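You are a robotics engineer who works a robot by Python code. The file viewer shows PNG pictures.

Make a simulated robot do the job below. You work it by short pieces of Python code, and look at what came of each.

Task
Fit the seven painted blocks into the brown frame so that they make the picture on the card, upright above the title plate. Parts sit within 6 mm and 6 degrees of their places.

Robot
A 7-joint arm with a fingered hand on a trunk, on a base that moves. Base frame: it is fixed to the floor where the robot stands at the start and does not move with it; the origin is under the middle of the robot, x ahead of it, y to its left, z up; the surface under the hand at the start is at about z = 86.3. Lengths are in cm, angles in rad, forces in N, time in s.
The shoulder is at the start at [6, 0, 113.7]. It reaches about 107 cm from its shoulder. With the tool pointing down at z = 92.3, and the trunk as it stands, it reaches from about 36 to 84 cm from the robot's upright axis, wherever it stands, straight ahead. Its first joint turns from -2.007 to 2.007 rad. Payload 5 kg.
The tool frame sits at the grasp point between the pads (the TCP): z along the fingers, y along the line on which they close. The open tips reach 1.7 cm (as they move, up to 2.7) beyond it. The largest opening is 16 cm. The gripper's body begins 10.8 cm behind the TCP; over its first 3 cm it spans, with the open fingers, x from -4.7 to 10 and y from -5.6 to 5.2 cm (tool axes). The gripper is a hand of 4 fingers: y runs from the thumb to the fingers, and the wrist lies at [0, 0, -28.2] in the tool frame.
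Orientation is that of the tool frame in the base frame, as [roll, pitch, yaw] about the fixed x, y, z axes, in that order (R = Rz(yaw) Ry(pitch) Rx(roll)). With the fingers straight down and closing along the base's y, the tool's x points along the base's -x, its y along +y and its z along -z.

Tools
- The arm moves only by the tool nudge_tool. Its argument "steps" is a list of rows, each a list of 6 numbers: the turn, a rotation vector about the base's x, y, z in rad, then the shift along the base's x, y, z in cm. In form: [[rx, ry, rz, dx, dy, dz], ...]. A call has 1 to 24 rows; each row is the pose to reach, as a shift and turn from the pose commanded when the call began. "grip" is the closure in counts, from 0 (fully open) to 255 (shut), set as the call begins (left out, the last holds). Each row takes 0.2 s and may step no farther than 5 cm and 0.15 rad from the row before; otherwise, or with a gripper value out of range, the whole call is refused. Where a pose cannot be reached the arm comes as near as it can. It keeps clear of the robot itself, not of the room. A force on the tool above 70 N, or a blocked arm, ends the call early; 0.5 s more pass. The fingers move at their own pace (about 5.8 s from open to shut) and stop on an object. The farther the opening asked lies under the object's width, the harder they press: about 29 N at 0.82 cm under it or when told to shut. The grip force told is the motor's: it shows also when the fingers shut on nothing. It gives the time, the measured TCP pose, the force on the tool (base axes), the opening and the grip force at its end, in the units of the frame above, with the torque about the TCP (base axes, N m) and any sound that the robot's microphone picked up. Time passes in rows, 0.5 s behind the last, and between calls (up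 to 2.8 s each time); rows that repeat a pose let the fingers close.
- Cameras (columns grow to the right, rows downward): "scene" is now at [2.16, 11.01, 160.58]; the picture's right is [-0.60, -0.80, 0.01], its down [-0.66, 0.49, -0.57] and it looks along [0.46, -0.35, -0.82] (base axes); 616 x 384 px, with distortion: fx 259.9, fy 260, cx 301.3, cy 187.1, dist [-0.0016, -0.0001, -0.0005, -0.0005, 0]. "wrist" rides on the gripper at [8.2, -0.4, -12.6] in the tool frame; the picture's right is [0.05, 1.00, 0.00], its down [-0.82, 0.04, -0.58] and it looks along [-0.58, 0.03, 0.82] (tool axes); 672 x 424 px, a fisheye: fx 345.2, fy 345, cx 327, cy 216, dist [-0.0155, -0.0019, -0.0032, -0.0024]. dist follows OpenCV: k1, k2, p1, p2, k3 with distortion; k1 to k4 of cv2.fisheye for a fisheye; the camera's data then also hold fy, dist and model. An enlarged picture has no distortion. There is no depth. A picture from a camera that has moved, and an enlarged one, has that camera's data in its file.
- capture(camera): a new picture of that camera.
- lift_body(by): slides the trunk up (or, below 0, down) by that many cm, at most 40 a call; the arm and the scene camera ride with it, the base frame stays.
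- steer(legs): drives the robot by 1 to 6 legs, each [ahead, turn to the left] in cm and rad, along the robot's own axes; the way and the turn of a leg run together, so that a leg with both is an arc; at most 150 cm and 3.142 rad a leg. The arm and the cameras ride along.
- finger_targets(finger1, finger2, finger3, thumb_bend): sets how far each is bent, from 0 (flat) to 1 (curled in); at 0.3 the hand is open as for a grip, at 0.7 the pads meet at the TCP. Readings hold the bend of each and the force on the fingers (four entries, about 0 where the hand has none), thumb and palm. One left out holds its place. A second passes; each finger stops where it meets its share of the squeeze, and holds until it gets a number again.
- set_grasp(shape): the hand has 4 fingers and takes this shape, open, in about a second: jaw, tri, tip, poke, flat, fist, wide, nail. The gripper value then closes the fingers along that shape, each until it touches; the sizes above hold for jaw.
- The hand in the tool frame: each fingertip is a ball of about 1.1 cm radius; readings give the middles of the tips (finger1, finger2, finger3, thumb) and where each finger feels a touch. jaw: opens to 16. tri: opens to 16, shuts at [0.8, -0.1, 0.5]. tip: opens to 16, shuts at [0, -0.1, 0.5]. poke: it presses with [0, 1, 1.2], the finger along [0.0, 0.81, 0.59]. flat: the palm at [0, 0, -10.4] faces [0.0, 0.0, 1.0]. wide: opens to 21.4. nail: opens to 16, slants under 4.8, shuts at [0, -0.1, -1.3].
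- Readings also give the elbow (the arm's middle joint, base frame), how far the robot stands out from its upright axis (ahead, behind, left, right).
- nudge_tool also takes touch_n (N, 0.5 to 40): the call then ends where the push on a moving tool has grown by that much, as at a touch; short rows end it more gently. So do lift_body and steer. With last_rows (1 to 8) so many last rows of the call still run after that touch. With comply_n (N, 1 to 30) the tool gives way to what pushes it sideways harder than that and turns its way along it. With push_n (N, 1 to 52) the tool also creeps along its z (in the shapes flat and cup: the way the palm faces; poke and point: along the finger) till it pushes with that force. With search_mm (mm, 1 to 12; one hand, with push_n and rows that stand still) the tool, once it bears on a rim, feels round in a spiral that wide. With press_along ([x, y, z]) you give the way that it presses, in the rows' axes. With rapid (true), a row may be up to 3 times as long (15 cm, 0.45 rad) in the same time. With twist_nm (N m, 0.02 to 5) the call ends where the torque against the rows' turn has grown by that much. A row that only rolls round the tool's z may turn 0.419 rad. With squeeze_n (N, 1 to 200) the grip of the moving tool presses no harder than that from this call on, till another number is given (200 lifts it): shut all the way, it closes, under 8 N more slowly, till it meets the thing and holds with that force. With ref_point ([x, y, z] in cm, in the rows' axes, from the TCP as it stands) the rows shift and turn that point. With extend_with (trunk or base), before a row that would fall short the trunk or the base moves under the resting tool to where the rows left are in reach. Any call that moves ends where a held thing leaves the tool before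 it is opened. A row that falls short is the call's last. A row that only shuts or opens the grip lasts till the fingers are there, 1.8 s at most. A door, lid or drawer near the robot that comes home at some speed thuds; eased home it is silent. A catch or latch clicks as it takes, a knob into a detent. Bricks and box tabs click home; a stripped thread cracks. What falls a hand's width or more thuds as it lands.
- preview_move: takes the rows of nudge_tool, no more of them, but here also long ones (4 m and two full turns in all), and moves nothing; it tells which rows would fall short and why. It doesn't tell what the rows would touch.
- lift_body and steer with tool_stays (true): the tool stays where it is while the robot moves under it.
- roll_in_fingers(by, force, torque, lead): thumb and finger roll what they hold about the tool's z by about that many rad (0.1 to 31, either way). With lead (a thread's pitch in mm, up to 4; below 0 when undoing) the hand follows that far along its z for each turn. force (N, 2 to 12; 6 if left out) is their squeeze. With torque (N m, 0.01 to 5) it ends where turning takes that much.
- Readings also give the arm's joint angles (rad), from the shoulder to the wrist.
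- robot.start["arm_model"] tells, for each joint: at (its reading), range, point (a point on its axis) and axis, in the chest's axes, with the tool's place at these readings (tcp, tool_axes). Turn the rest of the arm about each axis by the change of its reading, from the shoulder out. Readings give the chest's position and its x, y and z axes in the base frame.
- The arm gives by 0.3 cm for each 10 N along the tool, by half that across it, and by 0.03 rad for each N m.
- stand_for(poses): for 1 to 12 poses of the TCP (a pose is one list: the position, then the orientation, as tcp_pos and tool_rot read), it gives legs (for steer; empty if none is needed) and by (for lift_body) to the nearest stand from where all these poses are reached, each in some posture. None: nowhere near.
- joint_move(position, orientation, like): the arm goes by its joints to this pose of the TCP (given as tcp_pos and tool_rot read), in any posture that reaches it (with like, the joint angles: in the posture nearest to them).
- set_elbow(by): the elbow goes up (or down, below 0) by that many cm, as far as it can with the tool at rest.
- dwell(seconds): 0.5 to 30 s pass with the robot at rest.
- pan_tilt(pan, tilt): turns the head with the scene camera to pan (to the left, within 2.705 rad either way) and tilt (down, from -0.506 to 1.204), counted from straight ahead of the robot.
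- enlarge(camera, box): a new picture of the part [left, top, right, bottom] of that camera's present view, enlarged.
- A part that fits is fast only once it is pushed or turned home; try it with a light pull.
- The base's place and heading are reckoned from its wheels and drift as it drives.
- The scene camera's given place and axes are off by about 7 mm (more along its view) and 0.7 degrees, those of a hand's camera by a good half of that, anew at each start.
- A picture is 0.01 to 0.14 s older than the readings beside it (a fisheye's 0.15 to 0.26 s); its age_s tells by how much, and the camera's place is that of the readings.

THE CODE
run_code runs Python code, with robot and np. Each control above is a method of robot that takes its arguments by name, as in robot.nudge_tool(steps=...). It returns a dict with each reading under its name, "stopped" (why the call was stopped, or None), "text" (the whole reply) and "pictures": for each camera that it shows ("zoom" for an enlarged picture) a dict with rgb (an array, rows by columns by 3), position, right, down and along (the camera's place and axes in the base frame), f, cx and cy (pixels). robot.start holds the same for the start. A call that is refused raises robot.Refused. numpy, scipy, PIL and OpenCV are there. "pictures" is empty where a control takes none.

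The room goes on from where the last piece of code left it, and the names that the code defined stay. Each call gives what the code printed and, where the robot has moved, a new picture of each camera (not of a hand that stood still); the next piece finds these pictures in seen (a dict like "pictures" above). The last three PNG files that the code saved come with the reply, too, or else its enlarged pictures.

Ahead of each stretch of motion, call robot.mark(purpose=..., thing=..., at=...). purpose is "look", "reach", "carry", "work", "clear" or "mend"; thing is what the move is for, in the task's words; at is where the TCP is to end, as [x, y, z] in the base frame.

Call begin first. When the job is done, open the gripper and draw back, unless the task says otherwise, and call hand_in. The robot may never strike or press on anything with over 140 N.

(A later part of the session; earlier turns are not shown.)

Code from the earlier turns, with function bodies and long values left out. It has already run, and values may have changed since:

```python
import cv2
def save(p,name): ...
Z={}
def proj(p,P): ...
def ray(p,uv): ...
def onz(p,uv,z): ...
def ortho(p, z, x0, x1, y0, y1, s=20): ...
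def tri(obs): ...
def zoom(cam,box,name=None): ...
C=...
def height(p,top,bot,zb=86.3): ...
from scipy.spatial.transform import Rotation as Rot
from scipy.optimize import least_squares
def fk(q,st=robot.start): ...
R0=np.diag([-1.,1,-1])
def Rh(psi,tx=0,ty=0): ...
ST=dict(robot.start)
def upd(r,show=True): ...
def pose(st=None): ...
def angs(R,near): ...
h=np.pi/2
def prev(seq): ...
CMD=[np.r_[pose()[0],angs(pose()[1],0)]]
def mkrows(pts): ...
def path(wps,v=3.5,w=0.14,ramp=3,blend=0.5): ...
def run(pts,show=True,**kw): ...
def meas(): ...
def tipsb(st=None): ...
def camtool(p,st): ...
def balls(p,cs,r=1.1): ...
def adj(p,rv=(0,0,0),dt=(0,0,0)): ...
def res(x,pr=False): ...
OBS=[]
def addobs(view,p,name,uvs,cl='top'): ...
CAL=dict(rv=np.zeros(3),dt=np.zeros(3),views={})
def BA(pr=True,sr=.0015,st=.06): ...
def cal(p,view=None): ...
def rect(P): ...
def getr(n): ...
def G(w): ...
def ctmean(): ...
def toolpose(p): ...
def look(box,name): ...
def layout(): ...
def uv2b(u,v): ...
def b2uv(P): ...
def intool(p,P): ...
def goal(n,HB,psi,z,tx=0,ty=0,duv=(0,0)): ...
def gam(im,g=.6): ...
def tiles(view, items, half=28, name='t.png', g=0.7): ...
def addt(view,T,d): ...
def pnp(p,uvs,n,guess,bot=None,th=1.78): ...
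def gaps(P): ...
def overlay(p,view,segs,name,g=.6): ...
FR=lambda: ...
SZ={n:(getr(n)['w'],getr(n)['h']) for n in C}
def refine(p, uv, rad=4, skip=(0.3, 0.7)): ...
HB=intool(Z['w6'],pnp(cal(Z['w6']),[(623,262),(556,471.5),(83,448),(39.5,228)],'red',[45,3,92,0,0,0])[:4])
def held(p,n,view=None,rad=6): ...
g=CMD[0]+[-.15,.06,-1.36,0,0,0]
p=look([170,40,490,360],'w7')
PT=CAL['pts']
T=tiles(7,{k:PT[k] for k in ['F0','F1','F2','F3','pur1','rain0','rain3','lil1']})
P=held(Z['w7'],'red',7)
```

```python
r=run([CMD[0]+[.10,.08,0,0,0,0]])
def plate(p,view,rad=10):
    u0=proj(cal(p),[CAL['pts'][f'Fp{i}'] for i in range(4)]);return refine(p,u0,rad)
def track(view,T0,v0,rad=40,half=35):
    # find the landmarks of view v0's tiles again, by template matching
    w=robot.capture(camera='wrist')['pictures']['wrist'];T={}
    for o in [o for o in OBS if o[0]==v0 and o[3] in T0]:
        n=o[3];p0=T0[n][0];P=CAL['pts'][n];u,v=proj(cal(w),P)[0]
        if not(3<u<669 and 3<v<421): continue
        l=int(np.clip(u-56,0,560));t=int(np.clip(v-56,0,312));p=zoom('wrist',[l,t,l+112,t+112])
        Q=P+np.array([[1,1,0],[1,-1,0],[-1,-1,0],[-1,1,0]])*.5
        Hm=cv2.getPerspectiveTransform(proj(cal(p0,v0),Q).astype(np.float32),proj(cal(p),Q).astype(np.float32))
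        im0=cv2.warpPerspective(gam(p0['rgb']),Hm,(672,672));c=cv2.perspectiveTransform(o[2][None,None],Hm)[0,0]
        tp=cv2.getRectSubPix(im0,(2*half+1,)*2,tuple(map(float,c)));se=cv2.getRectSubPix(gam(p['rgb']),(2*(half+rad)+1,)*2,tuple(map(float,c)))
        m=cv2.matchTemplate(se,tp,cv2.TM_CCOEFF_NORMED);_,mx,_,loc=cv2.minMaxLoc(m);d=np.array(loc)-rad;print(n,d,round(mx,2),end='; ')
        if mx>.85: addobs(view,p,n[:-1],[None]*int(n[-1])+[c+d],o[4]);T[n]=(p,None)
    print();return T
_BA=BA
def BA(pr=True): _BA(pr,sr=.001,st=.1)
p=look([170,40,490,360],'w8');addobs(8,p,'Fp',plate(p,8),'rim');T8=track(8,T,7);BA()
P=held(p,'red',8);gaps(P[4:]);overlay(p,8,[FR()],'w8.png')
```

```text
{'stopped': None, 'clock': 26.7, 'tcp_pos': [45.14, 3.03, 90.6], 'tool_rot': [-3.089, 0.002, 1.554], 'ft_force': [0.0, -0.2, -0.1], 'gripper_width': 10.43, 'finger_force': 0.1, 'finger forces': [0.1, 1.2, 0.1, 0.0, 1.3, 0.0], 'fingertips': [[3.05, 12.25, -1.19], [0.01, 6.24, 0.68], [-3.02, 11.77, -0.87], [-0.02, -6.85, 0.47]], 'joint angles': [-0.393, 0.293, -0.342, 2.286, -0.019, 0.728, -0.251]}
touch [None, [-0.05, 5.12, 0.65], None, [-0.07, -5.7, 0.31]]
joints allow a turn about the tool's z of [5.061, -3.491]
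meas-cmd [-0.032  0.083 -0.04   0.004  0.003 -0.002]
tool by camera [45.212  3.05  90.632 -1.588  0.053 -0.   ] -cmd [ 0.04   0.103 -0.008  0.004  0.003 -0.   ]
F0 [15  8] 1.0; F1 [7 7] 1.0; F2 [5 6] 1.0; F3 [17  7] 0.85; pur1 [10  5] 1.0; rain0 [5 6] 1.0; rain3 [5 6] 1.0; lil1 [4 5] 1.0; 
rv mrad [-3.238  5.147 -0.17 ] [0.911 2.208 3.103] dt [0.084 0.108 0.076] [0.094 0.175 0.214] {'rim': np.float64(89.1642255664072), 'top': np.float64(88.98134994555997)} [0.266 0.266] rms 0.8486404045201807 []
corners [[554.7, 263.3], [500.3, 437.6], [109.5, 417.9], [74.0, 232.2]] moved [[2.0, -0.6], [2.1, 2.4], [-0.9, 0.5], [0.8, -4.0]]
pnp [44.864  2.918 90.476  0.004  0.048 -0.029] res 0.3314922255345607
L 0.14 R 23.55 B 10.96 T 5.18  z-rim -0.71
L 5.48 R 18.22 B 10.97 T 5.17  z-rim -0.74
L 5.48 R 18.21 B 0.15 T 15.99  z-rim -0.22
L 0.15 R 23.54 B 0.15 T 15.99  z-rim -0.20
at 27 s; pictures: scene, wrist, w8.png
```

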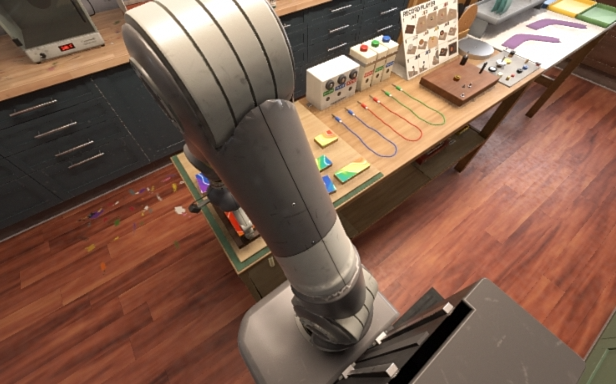

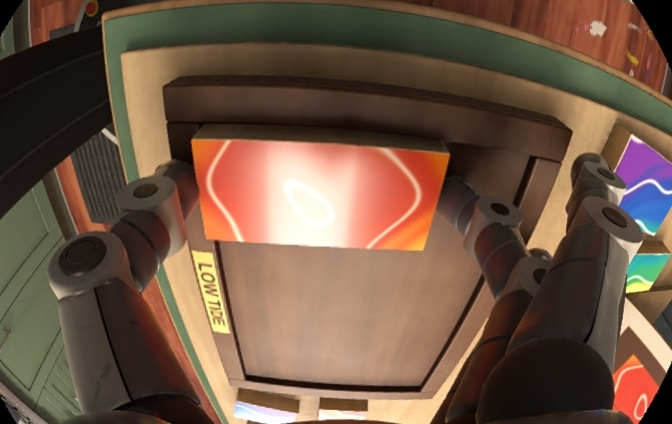

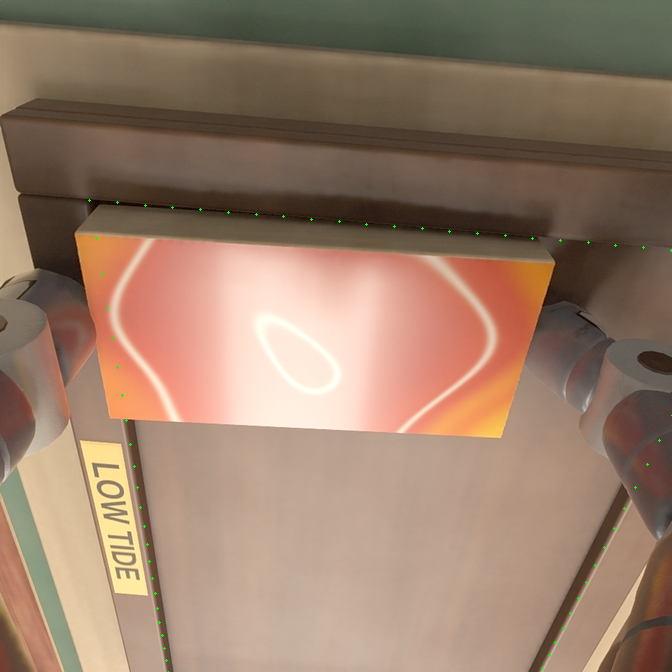

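```python
robot.mark(purpose='clear',thing='red painted block',at=list(map(float,CMD[0][:3]+[0,0,4])))
r=run([CMD[0]],grip=G(11.7))
p=look([170,40,490,360],'w9');addobs(9,p,'Fp',plate(p,9),'rim');T9=track(9,T,7);BA();overlay(p,9,[FR()],'w9.png')
```

```text
{'stopped': None, 'clock': 28.1, 'tcp_pos': [45.15, 3.02, 90.62], 'tool_rot': [-3.089, 0.002, 1.554], 'ft_force': [0.1, -0.1, 0.2], 'gripper_width': 11.67, 'finger_force': 0.1, 'finger forces': [0.0, 0.0, 0.1, 0.0, 0.0, 0.0], 'fingertips': [[2.98, 12.4, -1.47], [-0.02, 6.92, 0.61], [-3.02, 12.3, -1.41], [0.01, -7.06, 0.33]], 'joint angles': [-0.393, 0.293, -0.342, 2.285, -0.019, 0.73, -0.251]}
mean force [-0.06, 0.04, -0.09]
joints allow a turn about the tool's z of [5.061, -3.491]
meas-cmd [-0.022  0.073 -0.02   0.004  0.003 -0.002]
tool by camera [45.221  3.039 90.649 -1.588  0.052 -0.   ] -cmd [ 0.048  0.092  0.009  0.004  0.002 -0.   ]
F0 [10  7] 1.0; F1 [3 6] 1.0; F2 [2 5] 1.0; F3 [15  6] 0.8; pur1 [8 4] 1.0; rain0 [2 5] 1.0; rain3 [2 5] 1.0; lil1 [1 4] 1.0; 
rv mrad [-3.437  5.082 -0.098] [0.873 2.195 3.078] dt [0.082 0.112 0.079] [0.091 0.175 0.214] {'rim': np.float64(89.18899857513598), 'top': np.float64(89.00665551449438)} [0.265 0.266] rms 0.8266631191188355 []
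at 28 s; pictures: scene, wrist, w9.png
```

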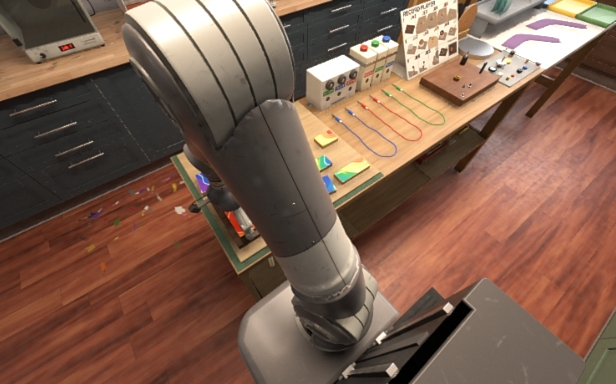

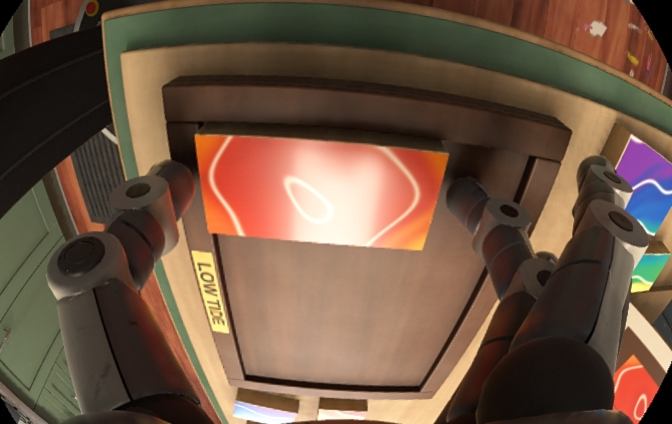

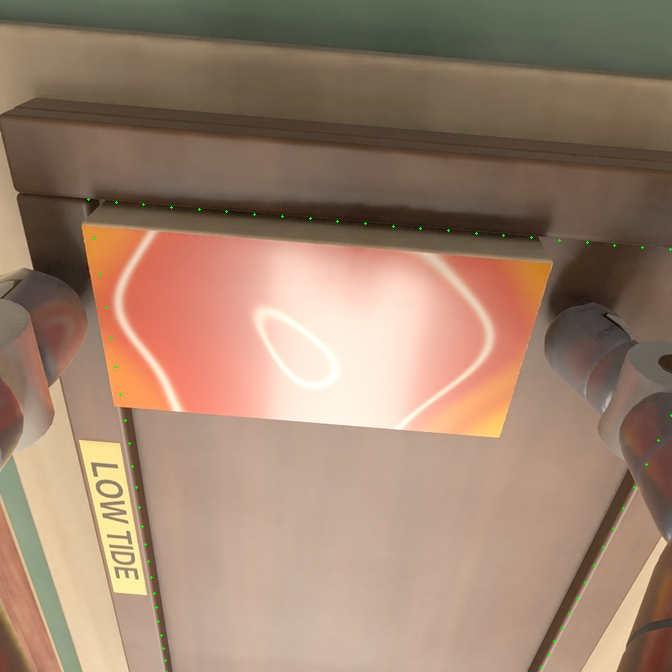

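```python
def BA(pr=True,sr=.001,st=.1):
    views=sorted({o[0] for o in OBS});pts={}
    for o in OBS: pts.setdefault(o[3],[]).append(o)
    cls=['top','rim','in'];x0=list(CAL['rv'])+list(CAL['dt'])+[CAL['z'].get(c,90.2) for c in cls];ix={};v0=9
    for v in views: x0+=list(CAL['views'].get(v,np.zeros(6)))
    for n,ob in pts.items():
        ix[n]=len(x0);P=CAL['pts'].get(n)
        if P is None: P=onz(cal(ob[0][1],ob[0][0]),ob[0][2],CAL['z'].get(ob[0][4],90.2))[0]
        x0+=list(P if ob[0][4]=='free' else P[:2])
    def pt(x,n):
        c=pts[n][0][4];i=ix[n];return x[i:i+3] if c=='free' else np.r_[x[i:i+2],x[6+cls.index(c)]]
    Ms=Rot.from_matrix([np.array([o[1]['right'],o[1]['down'],o[1]['along']]).T for o in OBS]).as_matrix()
    T=np.array([o[1]['position'] for o in OBS]);vi=np.array([views.index(o[0]) for o in OBS])
    K=np.array([[o[1]['f'],o[1]['cx'],o[1]['cy']] for o in OBS]);UV=np.array([o[2] for o in OBS])
    I=np.array([[ix[o[3]],ix[o[3]]+1,ix[o[3]]+2 if o[4]=='free' else 6+cls.index(o[4])] for o in OBS])
    def res(x):
        V=x[v0:v0+6*len(views)].reshape(-1,6);E=V[vi]+x[:6]
        q=np.einsum('nji,nj->ni',Ms,x[I]-T)-E[:,3:];q=Rot.from_rotvec(-E[:,:3]).apply(q)
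        return np.r_[((q[:,:2]/q[:,2:]*K[:,:1]+K[:,1:]-UV)/1.2).ravel(),x[:3]/.006,x[3:6]/.15,(V[:,:3]/sr).ravel(),(V[:,3:]/st).ravel(),(x[8]-x[6]-1.2)/.1]
    s=least_squares(res,np.array(x0,float),loss='soft_l1',f_scale=2,x_scale='jac');x=s.x
    CAL.update(rv=x[:3],dt=x[3:6],views=dict(zip(views,x[v0:v0+6*len(views)].reshape(-1,6))),z=dict(zip(cls,x[6:v0])),pts={n:pt(x,n) for n in pts})
    if pr:
        e=np.linalg.norm(s.fun[:2*len(OBS)].reshape(-1,2),axis=1)*1.2
        print('rv',x[:3]*1e3,'dt',x[3:6],'z',x[6:9],'rms %.2f'%np.sqrt((e**2).mean()),[(OBS[i][0],OBS[i][3],round(float(e[i]),1)) for i in np.where(e>3)[0]],'last view',CAL['views'][views[-1]])
uv=refine(Z['w9'],[(552,263),(499,437),(115,406),(82,224)],3)
gaps(pnp(cal(Z['w9'],9),uv,'red',[45,3,90,0,0,0])[:4]);addobs(9,Z['w9'],'Ired',uv,'in');BA()
b=getr('pur');print(b)
def pickpose(n,psi0,z,off=(0,-.2),ty=0,tx=0):
    b=getr(n);psi=psi0+(b['yaw']+h/2)%h-h/2
    return np.r_[b['c'][:2]-(Rh(psi,tx,ty)@[off[0],off[1],.5])[:2],z,psi,tx,ty]
g=pickpose('pur',-h,92.0);print(g)
robot.mark(purpose='reach',thing='purple and blue painted block',at=[g[0],g[1],89.2])
c=CMD[0];pts=path([[c[0],c[1],95,c[3],c[4]],[g[0],g[1],95,g[3]],g],v=3);print(len(pts))
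r=run(pts)
p=look([170,10,490,330],'w10')
def quad(n): return np.array([CAL['pts'][f'{n}{i}'] for i in range(4)])
def seeblock(p,view,n,rad=10,cl='top'):
    u0=proj(cal(p,view),quad(n));uv=refine(p,u0,rad);print(n,uv.round(1).tolist(),'moved',(uv-u0).round(1).tolist());addobs(view,p,n,uv,cl);return uv
seeblock(p,10,'pur');BA();print(getr('pur'));overlay(p,10,[quad('pur'),quad('grn')],'w10.png',1)
```

```text
pnp [44.862  2.906 90.239  0.003 -0.    -0.03 ] res 0.5491784317901249
L 0.15 R 23.53 B 11.03 T 5.10  z-rim 1.06
L 5.48 R 18.20 B 11.04 T 5.10  z-rim 1.04
L 5.49 R 18.19 B 0.21 T 15.93  z-rim 1.04
L 0.16 R 23.52 B 0.20 T 15.93  z-rim 1.06
rv [-3.431  4.846  0.34 ] dt [0.07  0.089 0.062] z [88.995 89.177 90.195] rms 0.81 [] last view [-0.001  0.    -0.001 -0.051 -0.07   0.068]
{'c': array([65.999,  4.466, 88.995]), 'yaw': 2.9774, 'w': 5.404, 'h': 8.848}
[66.196  4.433 92.    -1.735  0.     0.   ]
12
{'stopped': None, 'clock': 30.8, 'tcp_pos': [66.12, 4.49, 91.91], 'tool_rot': [-3.134, 0.006, 1.411], 'ft_force': [0.0, 0.0, 0.6], 'gripper_width': 11.68, 'finger_force': 0.1, 'finger forces': [0.0, 0.0, 0.1, 0.1, 0.1, 0.0], 'fingertips': [[2.98, 12.4, -1.47], [-0.02, 6.92, 0.61], [-3.01, 12.52, -1.49], [-0.02, -7.16, 0.5]], 'joint angles': [-0.326, 0.66, -0.342, 1.621, -0.023, 1.052, -0.234]}
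joints allow a turn about the tool's z of [4.712, -3.316]
meas-cmd [-0.076  0.057 -0.09   0.004  0.008 -0.006]
tool by camera [66.274  4.488 91.772 -1.73   0.006 -0.003] -cmd [ 0.078  0.055 -0.228  0.005  0.006 -0.003]
pur [[174.4, 427.4], [156.5, 263.1], [474.8, 282.2], [440.1, 442.0]] moved [[-0.8, -7.1], [1.4, -7.7], [-4.1, -7.0], [-4.5, -6.5]]
rv [-2.949  5.698 -0.831] dt [0.06  0.111 0.084] z [88.948 89.135 90.148] rms 0.82 [] last view [-0.     0.    -0.     0.038  0.175 -0.114]
{'c': array([65.983,  4.477, 88.948]), 'yaw': 2.9763, 'w': 5.414, 'h': 8.812}
at 31 s; pictures: scene, wrist, w10.png
```

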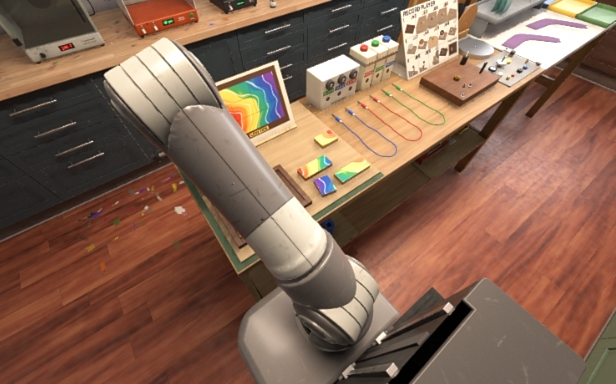

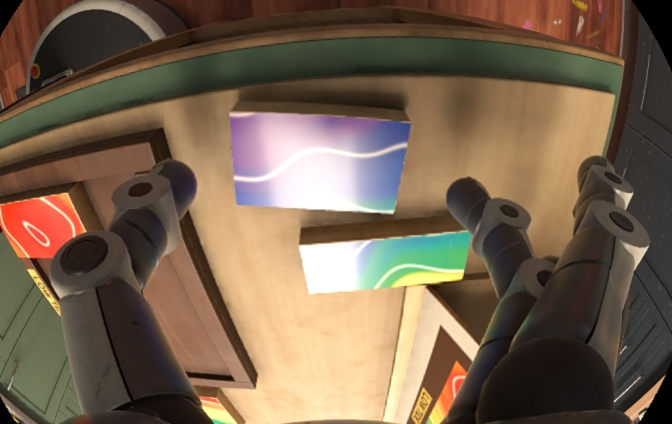

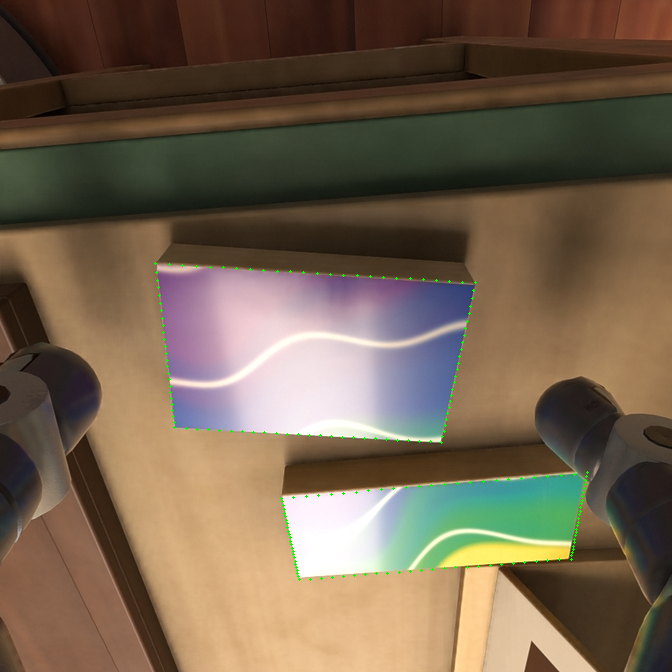

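```python
seeblock(Z['w10'],10,'grn',4);BA()
CTF=ctmean();ctmean=lambda:CTF;print(CTF)
def resz():
    for n in C:
        if n!='red': SZ[n]=(getr(n)['w'],getr(n)['h'])
resz()
def truetool(p,view):
    e=CAL['views'][view];return toolpose(adj(p,e[:3],e[3:]))
t=truetool(Z['w4'],4);print('red pick in tool',(quad('redB').mean(0)-t[:3])@Rh(*t[3:]))
t=truetool(Z['w10'],10);print(t,t-CMD[0])
DZ=float(((quad('redB').mean(0)-truetool(Z['w4'],4)[:3])@R0)[2])
want=pickpose('pur',-h,CAL['z']['top']+DZ);g=want-(t-CMD[0]);print(want,g)
r=run(path([g],v=.9),grip=G(9.9),touch_n=4)
p=look([170,40,490,360],'w11');seeblock(p,11,'pur');BA();t=truetool(p,11);print('in tool',(quad('pur').mean(0)-t[:3])@Rh(*t[3:]),t-want)
```

```text
grn [[298.3, 576.9], [281.4, 495.1], [585.0, 470.1], [568.2, 558.2]] moved [[-0.3, -2.5], [0.2, -2.5], [-1.8, -2.4], [-2.5, -0.3]]
rv [-3.055  5.497 -0.633] dt [0.066 0.105 0.08 ] z [88.944 89.131 90.144] rms 0.82 [] last view [-0.     0.    -0.     0.044  0.208 -0.196]
(array([  8.129,  -0.422, -12.572]), array([[ 0.051, -0.815, -0.577],
       [ 0.999,  0.042,  0.03 ],
       [-0.001, -0.578,  0.816]]))
red pick in tool [-0.224  0.081  0.166]
[66.316  4.423 92.055 -1.73   0.006 -0.004] [ 0.12  -0.01   0.055  0.005  0.006 -0.004]
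[66.181  4.436 89.11  -1.736  0.     0.   ] [66.061  4.446 89.055 -1.741 -0.006  0.004]
{'stopped': None, 'clock': 32.7, 'tcp_pos': [66.01, 4.44, 89.08], 'tool_rot': [3.136, 0.001, 1.405], 'ft_force': [-0.3, 0.5, -0.4], 'gripper_width': 9.87, 'finger_force': 0.1, 'finger forces': [0.0, 0.7, 0.0, 0.0, 0.0, 0.0], 'fingertips': [[3.0, 12.51, -1.49], [-0.1, 5.85, 0.63], [-3.01, 12.23, -1.33], [0.02, -6.27, 0.4]], 'joint angles': [-0.318, 0.693, -0.328, 1.651, 0.023, 0.963, -0.213]}
touch [None, [0.11, 6.2, 1.87], None, None]
joints allow a turn about the tool's z of [4.538, -3.316]
meas-cmd [-0.051 -0.006  0.025  0.005  0.    -0.005]
tool by camera [66.058  4.438 89.018 -1.741 -0.005 -0.002] -cmd [-0.003 -0.008 -0.037  0.001  0.001 -0.006]
pur [[150.5, 423.5], [119.9, 232.4], [520.2, 253.2], [473.2, 435.5]] moved [[-2.7, 3.7], [-3.8, 1.3], [0.4, 5.5], [-0.6, 4.5]]
rv [-3.046  5.41  -0.76 ] dt [0.075 0.11  0.085] z [88.971 89.155 90.171] rms 0.84 [] last view [ 0.     0.    -0.     0.02  -0.071  0.099]
in tool [-0.005 -0.107 -0.076] [-0.1    0.001 -0.215 -0.004 -0.005 -0.002]
at 33 s; pictures: scene, wrist, w11.png
```

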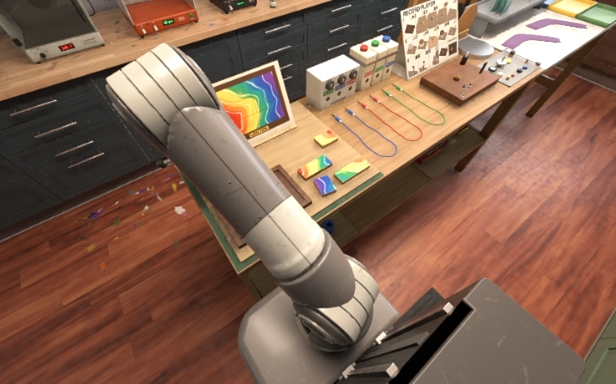

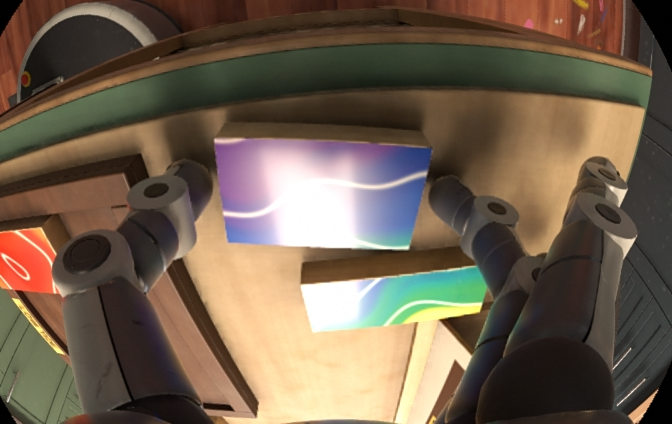

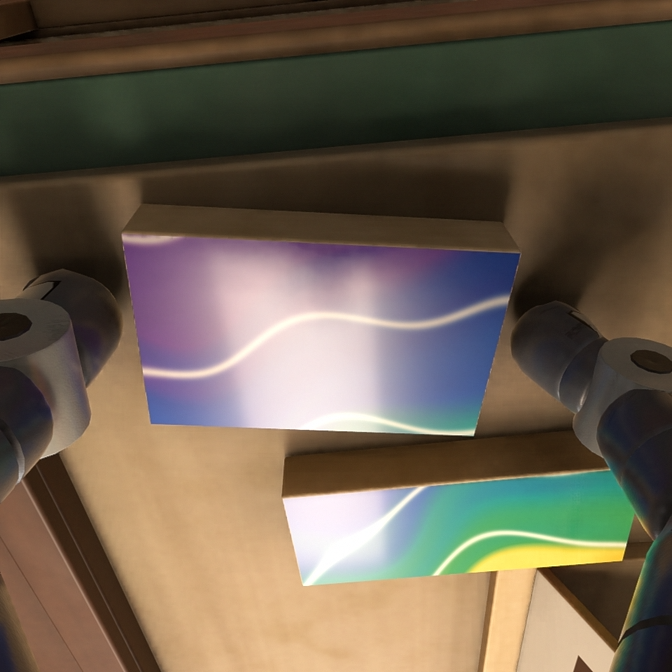

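```python
r=run([CMD[0]+[0,0,.17,0,0,0]]*2,grip=G(8.35),squeeze_n=6)
p=look([170,40,490,360],'w12')
cp=np.array([CAL['pts'][f'card{i}'] for i in (2,3,4,5,6)]+[[71.2,-37.5,88.1],[72.4,-7,88.1]]);cn=np.linalg.svd(cp-cp.mean(0))[2][2];cn*=-np.sign(cn[0]);print(cn,(cp-cp.mean(0))@cn)
A=np.c_[cp[:,1:],np.ones(len(cp))];co=np.linalg.lstsq(A,cp[:,0],rcond=None)[0]
yy,zz=np.meshgrid(np.linspace(-39,-6.2,66),np.linspace(87.5,112,50));CARD=np.c_[co[0]*yy.ravel()+co[1]*zz.ravel()+co[2],yy.ravel(),zz.ravel()]
from scipy.spatial import cKDTree
KC=cKDTree(CARD)
def handpts(w):
    P=[]
    for x in np.linspace(-5,10,8):
        for y in np.linspace(-5.7,5.7,6):
            for z in (-10.4,-14,-20): P.append([x,y,z])
    for x in (-4.3,4.3):
        for y,z in ((13.5,-1),(13,-4),(10.5,-7),(8,-10)): P.append([x,y,z])
    for s in (-1,1):
        for x in (-1.6,1.6):
            for y,z in ((w/2+2.4,1),(w/2+4.8,-1.5),(w/2+6,-4),(w/2+4,-8)): P.append([x,s*y,z])
    return np.array(P)
def clear(pts,w): return np.array([KC.query(handpts(w)@Rh(*q[3:]).T+q[:3])[0].min() for q in pts]).round(1)
def grabbed(p,n,rad=14):
    global HB
    u0=proj(cal(p),quad(n));uv=refine(p,u0,rad);P=pnp(cal(p),uv,n,np.r_[quad(n).mean(0),0,0,getr(n)['yaw']]);HB=intool(p,P[:4]);print('HB',HB,HB.mean(0))
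grabbed(p,'pur')
g=goal('pur',HB,-3*h,91.8,tx=.06);c=CMD[0];print(g)
pts=path([[c[0],c[1],94.5,c[3]-.05],[55,-1,95.5,c[3]-1.2],[g[0],g[1],94.5,g[3]+.25,g[4]],g],v=2.5,w=.148,ramp=2);print(len(pts),clear(pts,8.8))
```

```text
{'stopped': None, 'clock': 33.6, 'tcp_pos': [65.96, 4.53, 89.17], 'tool_rot': [3.136, 0.001, 1.405], 'ft_force': [-0.4, 0.2, 0.1], 'gripper_width': 8.82, 'finger_force': 4.4, 'finger forces': [0.0, 0.5, 0.1, 0.1, 0.7, 0.0], 'fingertips': [[3.0, 12.51, -1.49], [-0.01, 5.34, 0.65], [-3.01, 12.1, -1.12], [-0.03, -5.68, 0.39]], 'joint angles': [-0.318, 0.691, -0.328, 1.651, 0.021, 0.967, -0.215]}
touch [None, [0.07, 4.48, 0.63], None, [-0.01, -4.59, 0.4]]
joints allow a turn about the tool's z of [4.538, -3.316]
meas-cmd [-0.101  0.084 -0.055  0.005  0.    -0.005]
tool by camera [65.955  4.466 88.992 -1.738 -0.005 -0.001] -cmd [-0.106  0.02  -0.233  0.003  0.001 -0.005]
[-0.902  0.037  0.431] [-0.066  0.023 -0.038  0.149  0.058 -0.082 -0.043]
pnp [65.815  4.518 88.995 -0.007  0.006  2.974] res 0.7979454073241072
HB [[-2.684 -4.563  0.024]
 [ 2.74  -4.563 -0.022]
 [ 2.74   4.27  -0.031]
 [-2.684  4.27   0.014]] [ 0.028 -0.147 -0.004]
[ 50.034 -15.255  91.8    -4.742   0.06    0.   ]
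24 [ 4.6  4.2  2.2  1.7  4.3  3.   4.1  6.2  8.3 10.6 12.9 14.3 15.  14.8
 14.8 15.1 15.7 15.3 15.  15.  14.9 14.7 14.3 14.1]
at 34 s; pictures: scene, wrist, w12.png
```

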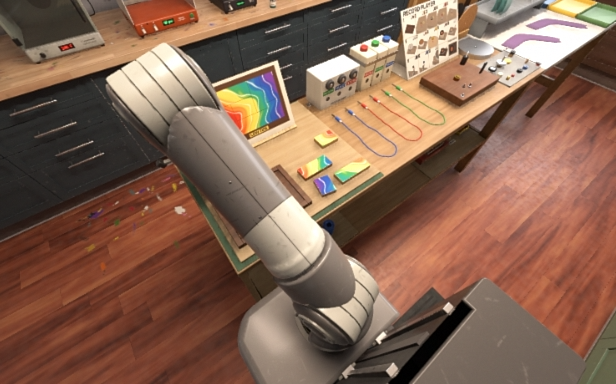

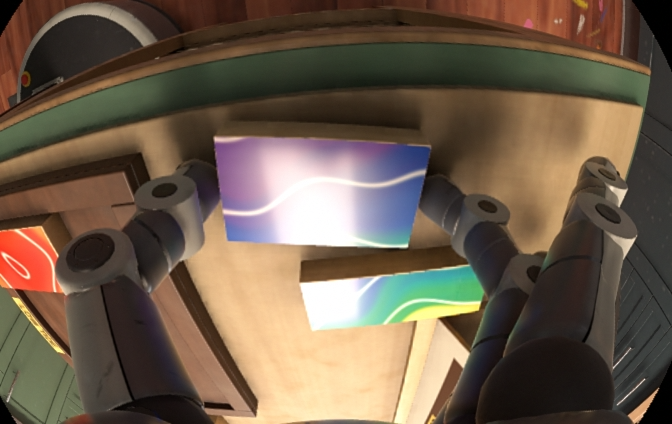

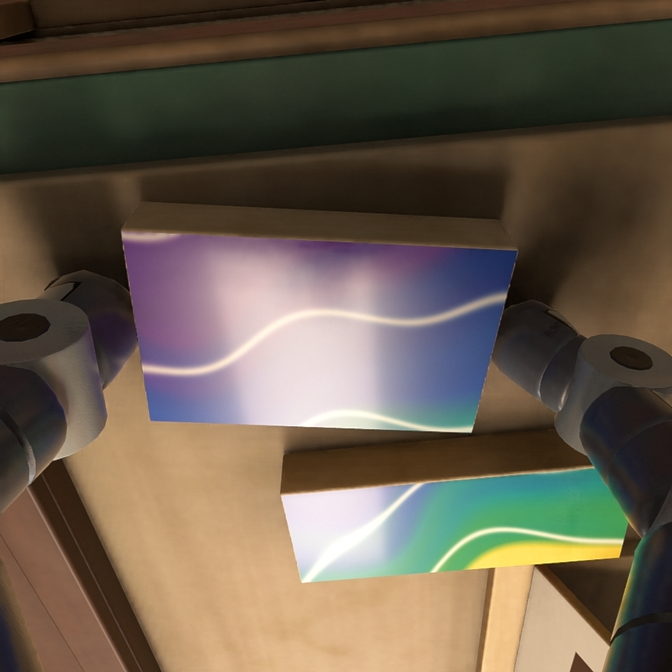

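```python
robot.mark(purpose='carry',thing='purple and blue painted block',at=[g[0],g[1],90.5])
c=CMD[0]
pts=np.r_[[c,c],path([[c[0],c[1],94.5,*c[3:]],[60,2.5,94.8,c[3]-.1]],v=2.0)];print(len(pts),clear(pts,8.8))
r=run(pts)
if min(r['finger forces'][1],r['finger forces'][4])>0.9 and not r['stopped']:
    pts=path([[53,-4,95,c[3]-1.3],[g[0],g[1],94.5,g[3]+.2,g[4]],g],v=2.5,w=.145,ramp=2);print(len(pts),clear(pts,8.8))
    r=run(pts)
    p=look([170,40,490,360],'w13');overlay(p,None,[FR()],'w13.png')
    PT=CAL['pts'];T=tiles(13,{k:PT[k] for k in ['F0','F1','F2','F3','Ired0','Ired1','Ired2','Ired3','Fp0','Fp1','Fp2','Fp3','grn0','grn1']})
```

```text
10 [4.6 4.6 4.7 4.8 4.4 3.6 2.7 2.8 3.5 3.9]
{'stopped': None, 'clock': 36.1, 'tcp_pos': [59.89, 2.6, 94.74], 'tool_rot': [3.141, 0.005, 1.3], 'ft_force': [-0.1, 0.1, -0.7], 'gripper_width': 9.53, 'finger_force': 6.1, 'finger forces': [0.0, 5.3, 0.0, 0.0, 5.2, 0.0], 'fingertips': [[3.01, 9.74, 0.35], [-0.03, 5.15, 0.58], [-3.02, 9.65, 0.33], [-0.01, -5.61, 0.35]], 'joint angles': [-0.368, 0.483, -0.389, 1.847, -0.033, 0.988, -0.127]}
touch [None, [0.03, 4.29, 0.6], None, [0.01, -4.67, 0.42]]
joints allow a turn about the tool's z of [4.712, -3.491]
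meas-cmd [-0.11   0.1   -0.06  -0.    -0.001 -0.005]
22 [ 4.4  6.   5.   5.3  6.8  8.5 10.3 12.2 14.3 15.5 15.9 15.5 15.5 15.7
 16.2 15.6 15.3 15.1 15.  14.8 14.3 14.1]
{'stopped': None, 'clock': 41.0, 'tcp_pos': [49.83, -15.34, 91.69], 'tool_rot': [-3.085, 0.0, -1.6], 'ft_force': [0.3, 0.4, -0.3], 'gripper_width': 9.93, 'finger_force': 6.0, 'finger forces': [0.1, 5.3, 0.0, 0.0, 5.2, 0.0], 'fingertips': [[3.06, 9.45, 0.49], [-0.03, 5.15, 0.58], [-2.96, 9.48, 0.33], [0.0, -5.65, 0.4]], 'joint angles': [-0.583, 0.637, -1.126, 2.15, 0.613, 0.96, 1.829]}
touch [None, [0.03, 4.33, 0.59], None, [-0.02, -4.62, 0.52]]
joints allow a turn about the tool's z of [2.443, -6.283]
meas-cmd [-0.204 -0.085 -0.11   0.001 -0.003  0.   ]
tool by camera [ 50.002 -15.445  91.698  -4.742   0.055  -0.001] -cmd [-0.032 -0.19  -0.102  0.001 -0.005 -0.001]
['F0', 'F1', 'F2', 'F3', 'Ired0', 'Ired1', 'Ired2', 'Ired3', 'Fp0', 'Fp1', 'Fp2', 'Fp3', 'grn0', 'grn1']
at 41 s; pictures: scene, wrist, w13.png, t.png
```

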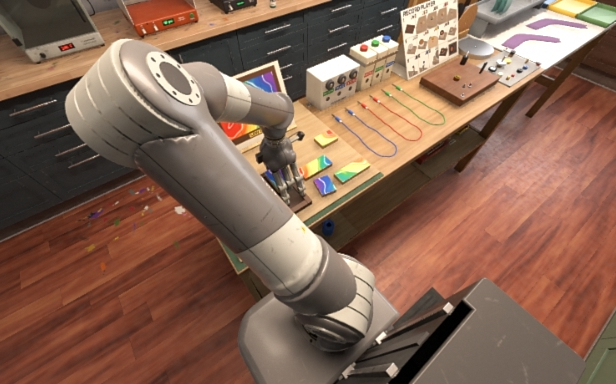

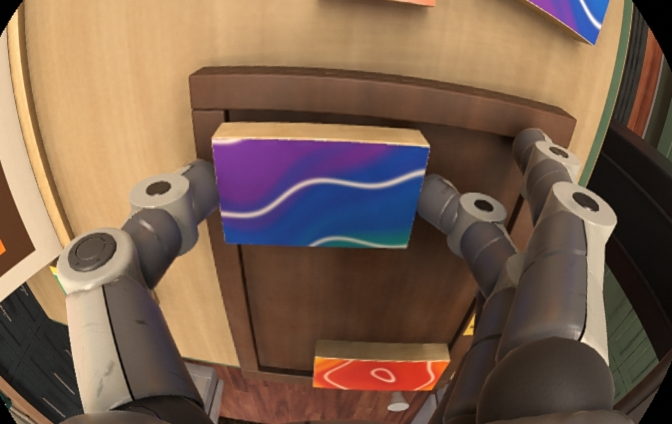

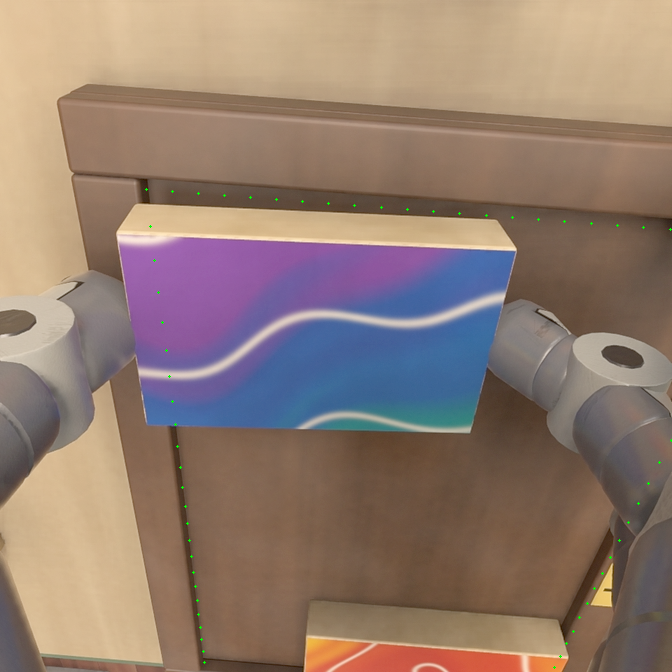

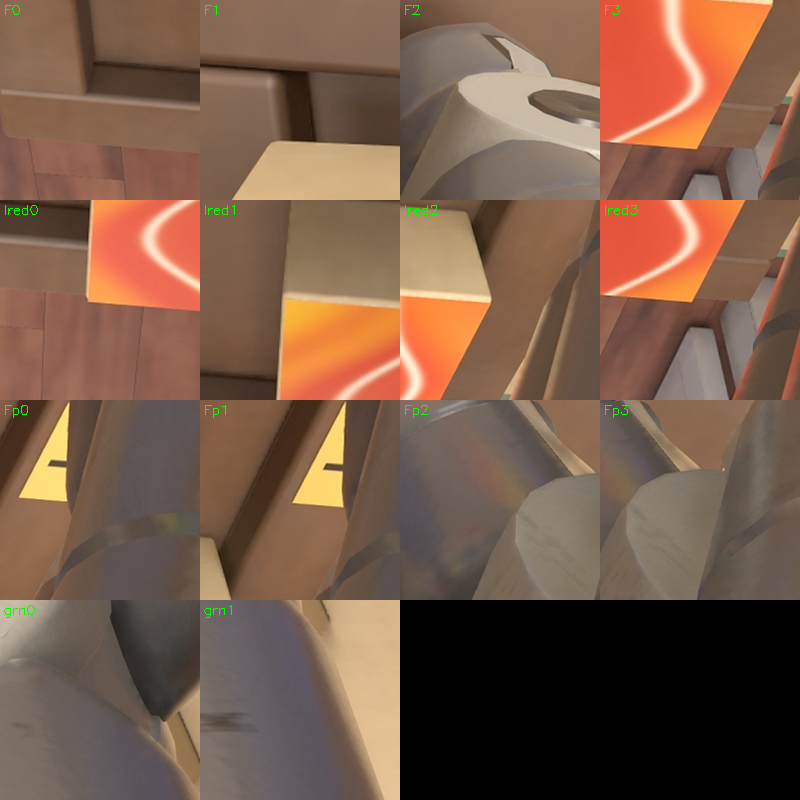

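```python
addt(13,T,{'F0':(86,95),'F1':(279,70),'Ired0':(87,301),'Ired1':(284,298),'Ired2':(491,301),'Ired3':(692,301),'Fp1':(293,502)});T13=T
BA();print(getr('F'));resz()
P=held(Z['w13'],'pur',13);gaps(P[4:]);overlay(Z['w13'],13,[FR()],'w13.png');print(truetool(Z['w13'],13))
```

```text
rv [-3.079  7.021 -3.599] dt [0.059 0.218 0.124] z [89.036 89.221 90.268] rms 0.89 [] last view [ 0.     0.001 -0.004  0.056  0.041  0.117]
{'c': array([47.076, -6.277, 89.221]), 'yaw': -0.0271, 'w': 23.656, 'h': 16.123}
corners [[145.4, 423.4], [115.3, 231.6], [516.5, 251.6], [469.6, 433.0]] moved [[-3.1, 7.9], [-3.9, 7.5], [-2.5, 5.9], [-1.5, 3.7]]
pnp [ 50.123 -15.294  91.791  -0.008  -0.074  -0.027] res 0.5072160877864462
L 18.07 R 5.59 B 15.88 T 0.24  z-rim 1.10
L 23.48 R 0.18 B 15.88 T 0.24  z-rim 1.14
L 23.48 R 0.17 B 7.09 T 9.04  z-rim 0.49
L 18.07 R 5.59 B 7.09 T 9.04  z-rim 0.45
[ 49.942 -15.348  91.621  -4.738   0.057  -0.   ]
at 41 s; pictures: w13.png
```

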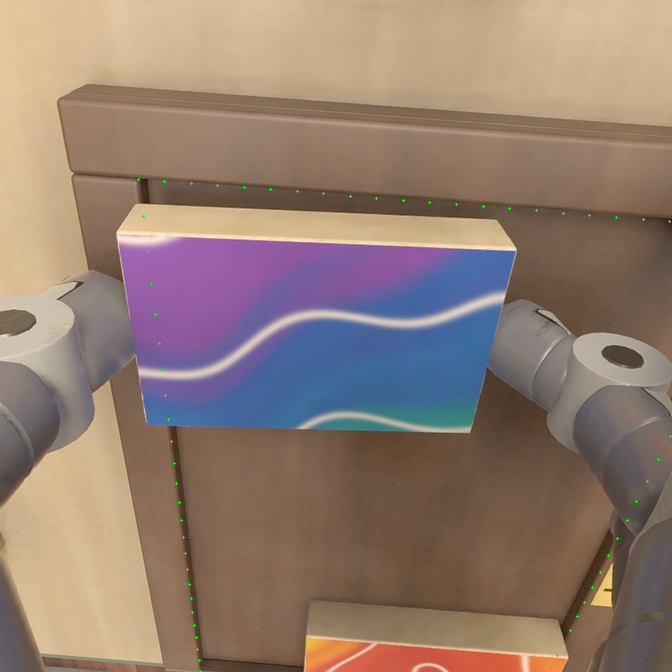

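```python
HB=intool(adj(Z['w13'],CAL['views'][13][:3],CAL['views'][13][3:]),P[:4])
c=CMD[0];g=c+[.09,-.05,-.2,0,0,0]
r=run([c+(g-c)*s for s in (.25,.5,.75,1)],squeeze_n=2.5);print(tipsb())
```

```text
{'stopped': None, 'clock': 42.3, 'tcp_pos': [49.86, -15.27, 91.63], 'tool_rot': [-3.086, 0.0, -1.597], 'ft_force': [0.2, 0.3, -0.1], 'gripper_width': 8.62, 'finger_force': 2.7, 'finger forces': [0.1, 2.8, 0.1, 0.1, 2.8, 0.0], 'fingertips': [[2.93, 10.98, -0.44], [0.03, 5.21, 0.72], [-3.0, 11.01, -0.39], [-0.01, -5.67, 0.54]], 'joint angles': [-0.578, 0.639, -1.121, 2.149, 0.614, 0.958, 1.826]}
touch [None, [0.07, 4.29, 0.65], None, [0.02, -4.58, 0.53]]
joints allow a turn about the tool's z of [2.443, -6.283]
meas-cmd [-0.264  0.035  0.03   0.004 -0.004  0.   ]
[[ 38.8   -17.911  91.459]
 [ 44.699 -15.165  90.622]
 [ 38.928 -11.982  91.408]
 [ 55.55  -15.409  91.406]]
at 42 s; pictures: scene, wrist
```

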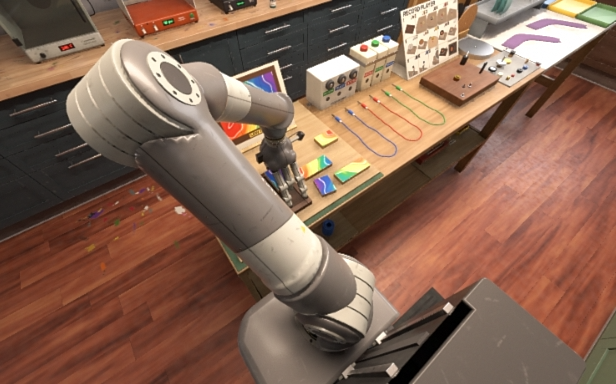

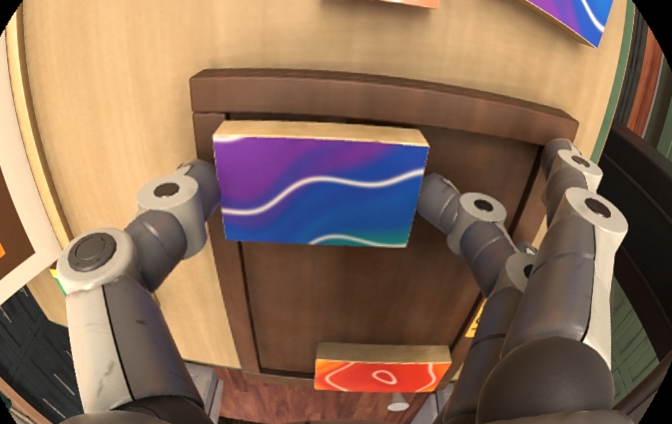

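```python
def check(view,n,T0,v0,box=[170,40,490,360]):
    global HB
    p=look(box,f'w{view}');track(view,T0,v0);BA();P=held(p,n,view,8);gaps(P[4:]);e=CAL['views'][view]
    HB=intool(adj(p,e[:3],e[3:]),P[:4]);t=truetool(p,view)
    tb=np.array(ST['fingertips'])@Rh(*t[3:]).T+t[:3];print('true tool',t,'tip bottoms over rim',tb[:,2]-[1.1,1.1,1.1,1.3]-CAL['z']['rim'])
    overlay(p,view,[FR()],f'w{view}.png');return P
P=check(14,'pur',T13,13)
```

```text
tool by camera [ 50.079 -15.206  91.578  -4.739   0.057  -0.   ] -cmd [-0.046  0.099 -0.022  0.003 -0.003 -0.   ]
F0 [-1 13] 1.0; F1 [-3 29] 1.0; Ired0 [-2 13] 0.99; Ired1 [-2 16] 1.0; Ired2 [-3 12] 1.0; Ired3 [-3 10] 0.85; Fp1 [-3 13] 1.0; 
rv [-3.142  6.271 -2.315] dt [0.09  0.183 0.108] z [89.041 89.227 90.266] rms 0.89 [] last view [ 0.     0.    -0.     0.019 -0.176  0.001]
corners [[146.8, 418.7], [117.3, 229.2], [514.9, 249.8], [468.6, 431.5]] moved [[1.9, -5.9], [2.8, -4.9], [-0.6, -2.8], [0.2, -3.0]]
pnp [ 50.249 -15.326  91.494  -0.009  -0.058  -0.026] res 0.2923563893706387
L 18.13 R 5.53 B 15.99 T 0.13  z-rim 0.72
L 23.54 R 0.11 B 16.00 T 0.12  z-rim 0.77
L 23.56 R 0.09 B 7.20 T 8.92  z-rim 0.26
L 18.15 R 5.51 B 7.19 T 8.93  z-rim 0.21
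true tool [ 50.065 -15.351  91.473  -4.739   0.057  -0.   ] tip bottoms over rim [0.963 0.133 0.913 0.729]
at 42 s; pictures: w14.png
```

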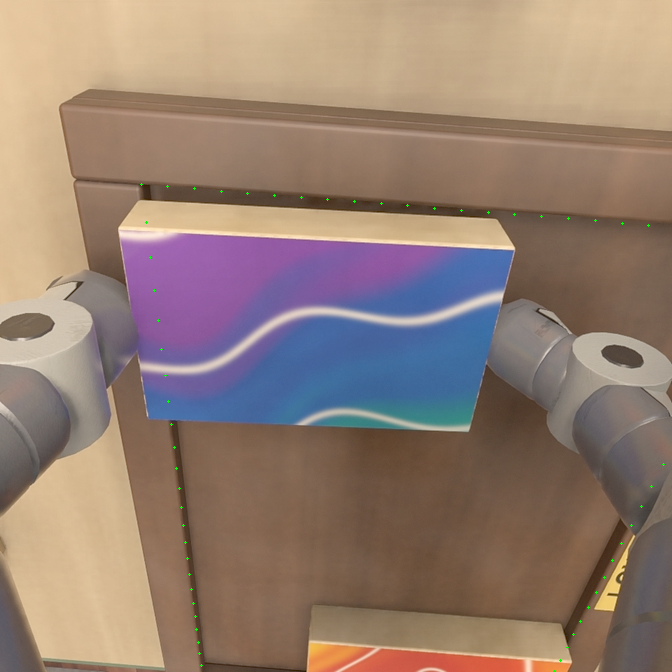

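```python
c=CMD[0];g=c+[-.03,.04,-.78,0,0,0]
r=run([c+(g-c)*s for s in (.35,.75,1)],touch_n=3)
P=check(15,'pur',T13,13)
```

```text
{'stopped': None, 'clock': 43.3, 'tcp_pos': [49.91, -15.23, 90.77], 'tool_rot': [-3.086, -0.002, -1.597], 'ft_force': [0.3, -0.1, -0.8], 'gripper_width': 8.62, 'finger_force': 2.6, 'finger forces': [0.1, 2.8, 0.0, 0.0, 2.8, 0.0], 'fingertips': [[3.01, 11.2, -0.52], [0.03, 5.21, 0.72], [-3.0, 11.13, -0.49], [-0.01, -5.67, 0.54]], 'joint angles': [-0.567, 0.653, -1.101, 2.152, 0.642, 0.942, 1.817]}
touch [None, [-0.01, 4.27, 0.69], None, [0.04, -4.64, 0.48]]
joints allow a turn about the tool's z of [2.443, -6.283]
meas-cmd [-0.184  0.035 -0.05   0.004 -0.004  0.002]
tool by camera [ 50.086 -15.257  90.734  -4.739   0.056   0.001] -cmd [-0.008  0.008 -0.086  0.003 -0.004  0.001]
F0 [-3 -4] 0.99; F1 [-7 -9] 0.99; Ired0 [-3 -4] 0.99; Ired1 [-3 -4] 0.99; Ired2 [-2 -3] 1.0; Ired3 [-3 -3] 0.72; Fp1 [-9 -2] 0.83; 
rv [-3.16   6.409 -2.789] dt [0.091 0.2   0.113] z [89.046 89.231 90.277] rms 0.89 [] last view [-0.    -0.    -0.     0.036  0.049  0.011]
corners [[148.3, 419.3], [119.0, 229.5], [516.5, 249.5], [470.3, 430.8]] moved [[1.5, 1.3], [2.0, 1.4], [1.4, 0.6], [2.1, -0.2]]
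pnp [ 50.186 -15.166  90.776  -0.009  -0.062  -0.025] res 0.48723626720482116
L 17.95 R 5.69 B 15.91 T 0.21  z-rim 0.02
L 23.37 R 0.28 B 15.92 T 0.19  z-rim 0.07
L 23.39 R 0.26 B 7.12 T 8.99  z-rim -0.48
L 17.98 R 5.67 B 7.11 T 9.00  z-rim -0.53
true tool [ 50.05  -15.208  90.753  -4.739   0.056   0.001] tip bottoms over rim [ 0.319 -0.587  0.287 -0.   ]
at 43 s; pictures: scene, wrist, w15.png
```

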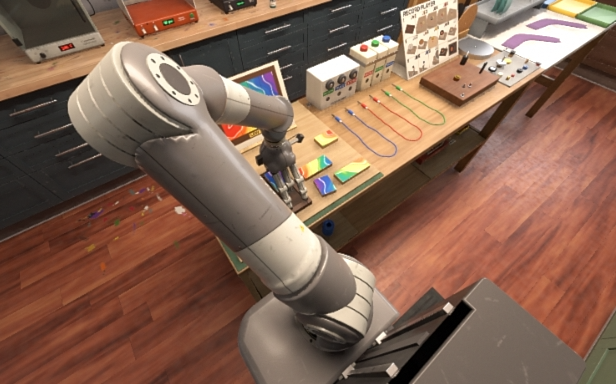

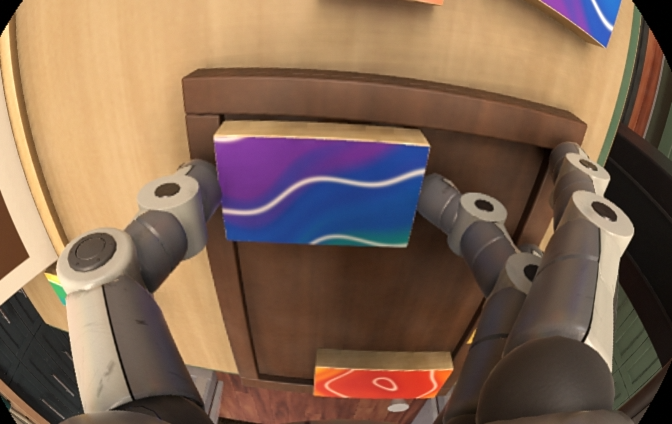

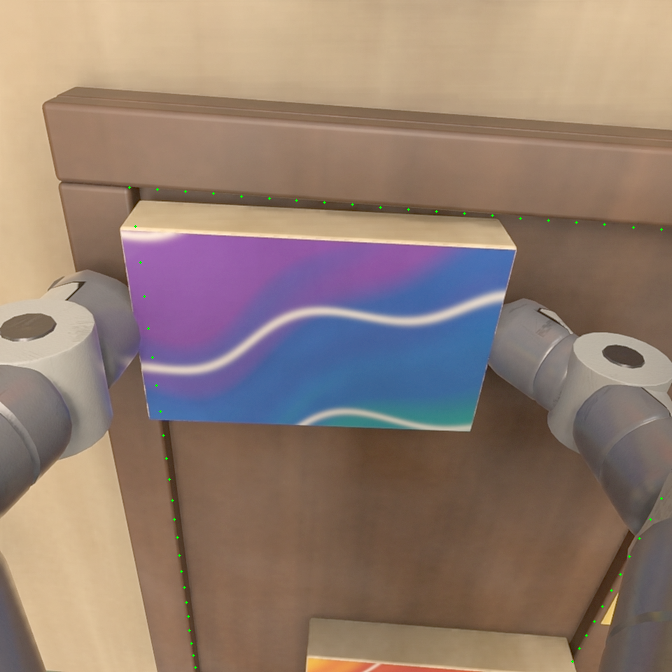

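```python
c=CMD[0];g=c+[.05,-.2,-.03,0,0,0]
r=run([c+(g-c)*s for s in (.5,1)])
P=check(16,'pur',T13,13)
```

```text
{'stopped': None, 'clock': 44.0, 'tcp_pos': [49.95, -15.45, 90.73], 'tool_rot': [-3.086, 0.0, -1.597], 'ft_force': [1.0, 0.3, -1.3], 'gripper_width': 8.62, 'finger_force': 2.6, 'finger forces': [0.0, 2.9, 0.0, 0.0, 2.8, 0.0], 'fingertips': [[3.01, 11.2, -0.52], [0.03, 5.21, 0.72], [-3.0, 11.13, -0.49], [-0.01, -5.67, 0.54]], 'joint angles': [-0.564, 0.653, -1.101, 2.15, 0.641, 0.944, 1.813]}
touch [None, [0.0, 4.25, 0.71], None, [-0.03, -4.57, 0.46]]
joints allow a turn about the tool's z of [2.443, -6.283]
meas-cmd [-0.194  0.015 -0.06   0.004 -0.004  0.   ]
tool by camera [ 50.019 -15.556  90.801  -4.738   0.057   0.   ] -cmd [-0.125 -0.091  0.011  0.005 -0.003  0.   ]
F0 [3 2] 0.98; F1 [-13 -16] 0.75; Ired0 [6 3] 0.98; Ired1 [7 3] 0.99; Ired2 [11  1] 0.99; Ired3 [10  2] 0.72; Fp1 [5 1] 0.78; 
rv [-3.1    6.734 -3.25 ] dt [0.072 0.21  0.12 ] z [89.047 89.232 90.283] rms 0.89 [] last view [ 0.    -0.     0.    -0.077  0.037  0.152]
corners [[148.3, 419.2], [118.9, 229.5], [516.6, 249.6], [470.1, 430.8]] moved [[-0.7, 0.2], [-0.7, 0.5], [-1.0, 0.7], [-0.3, -0.0]]
pnp [ 50.252 -15.384  90.728  -0.01   -0.063  -0.024] res 0.3886269590063307
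L 18.15 R 5.50 B 15.99 T 0.13  z-rim -0.03
L 23.56 R 0.09 B 16.00 T 0.12  z-rim 0.02
L 23.59 R 0.06 B 7.20 T 8.92  z-rim -0.53
L 18.18 R 5.47 B 7.19 T 8.93  z-rim -0.58
true tool [ 50.1   -15.437  90.702  -4.738   0.057   0.   ] tip bottoms over rim [ 0.254 -0.645  0.226 -0.047]
at 44 s; pictures: scene, wrist, w16.png
```

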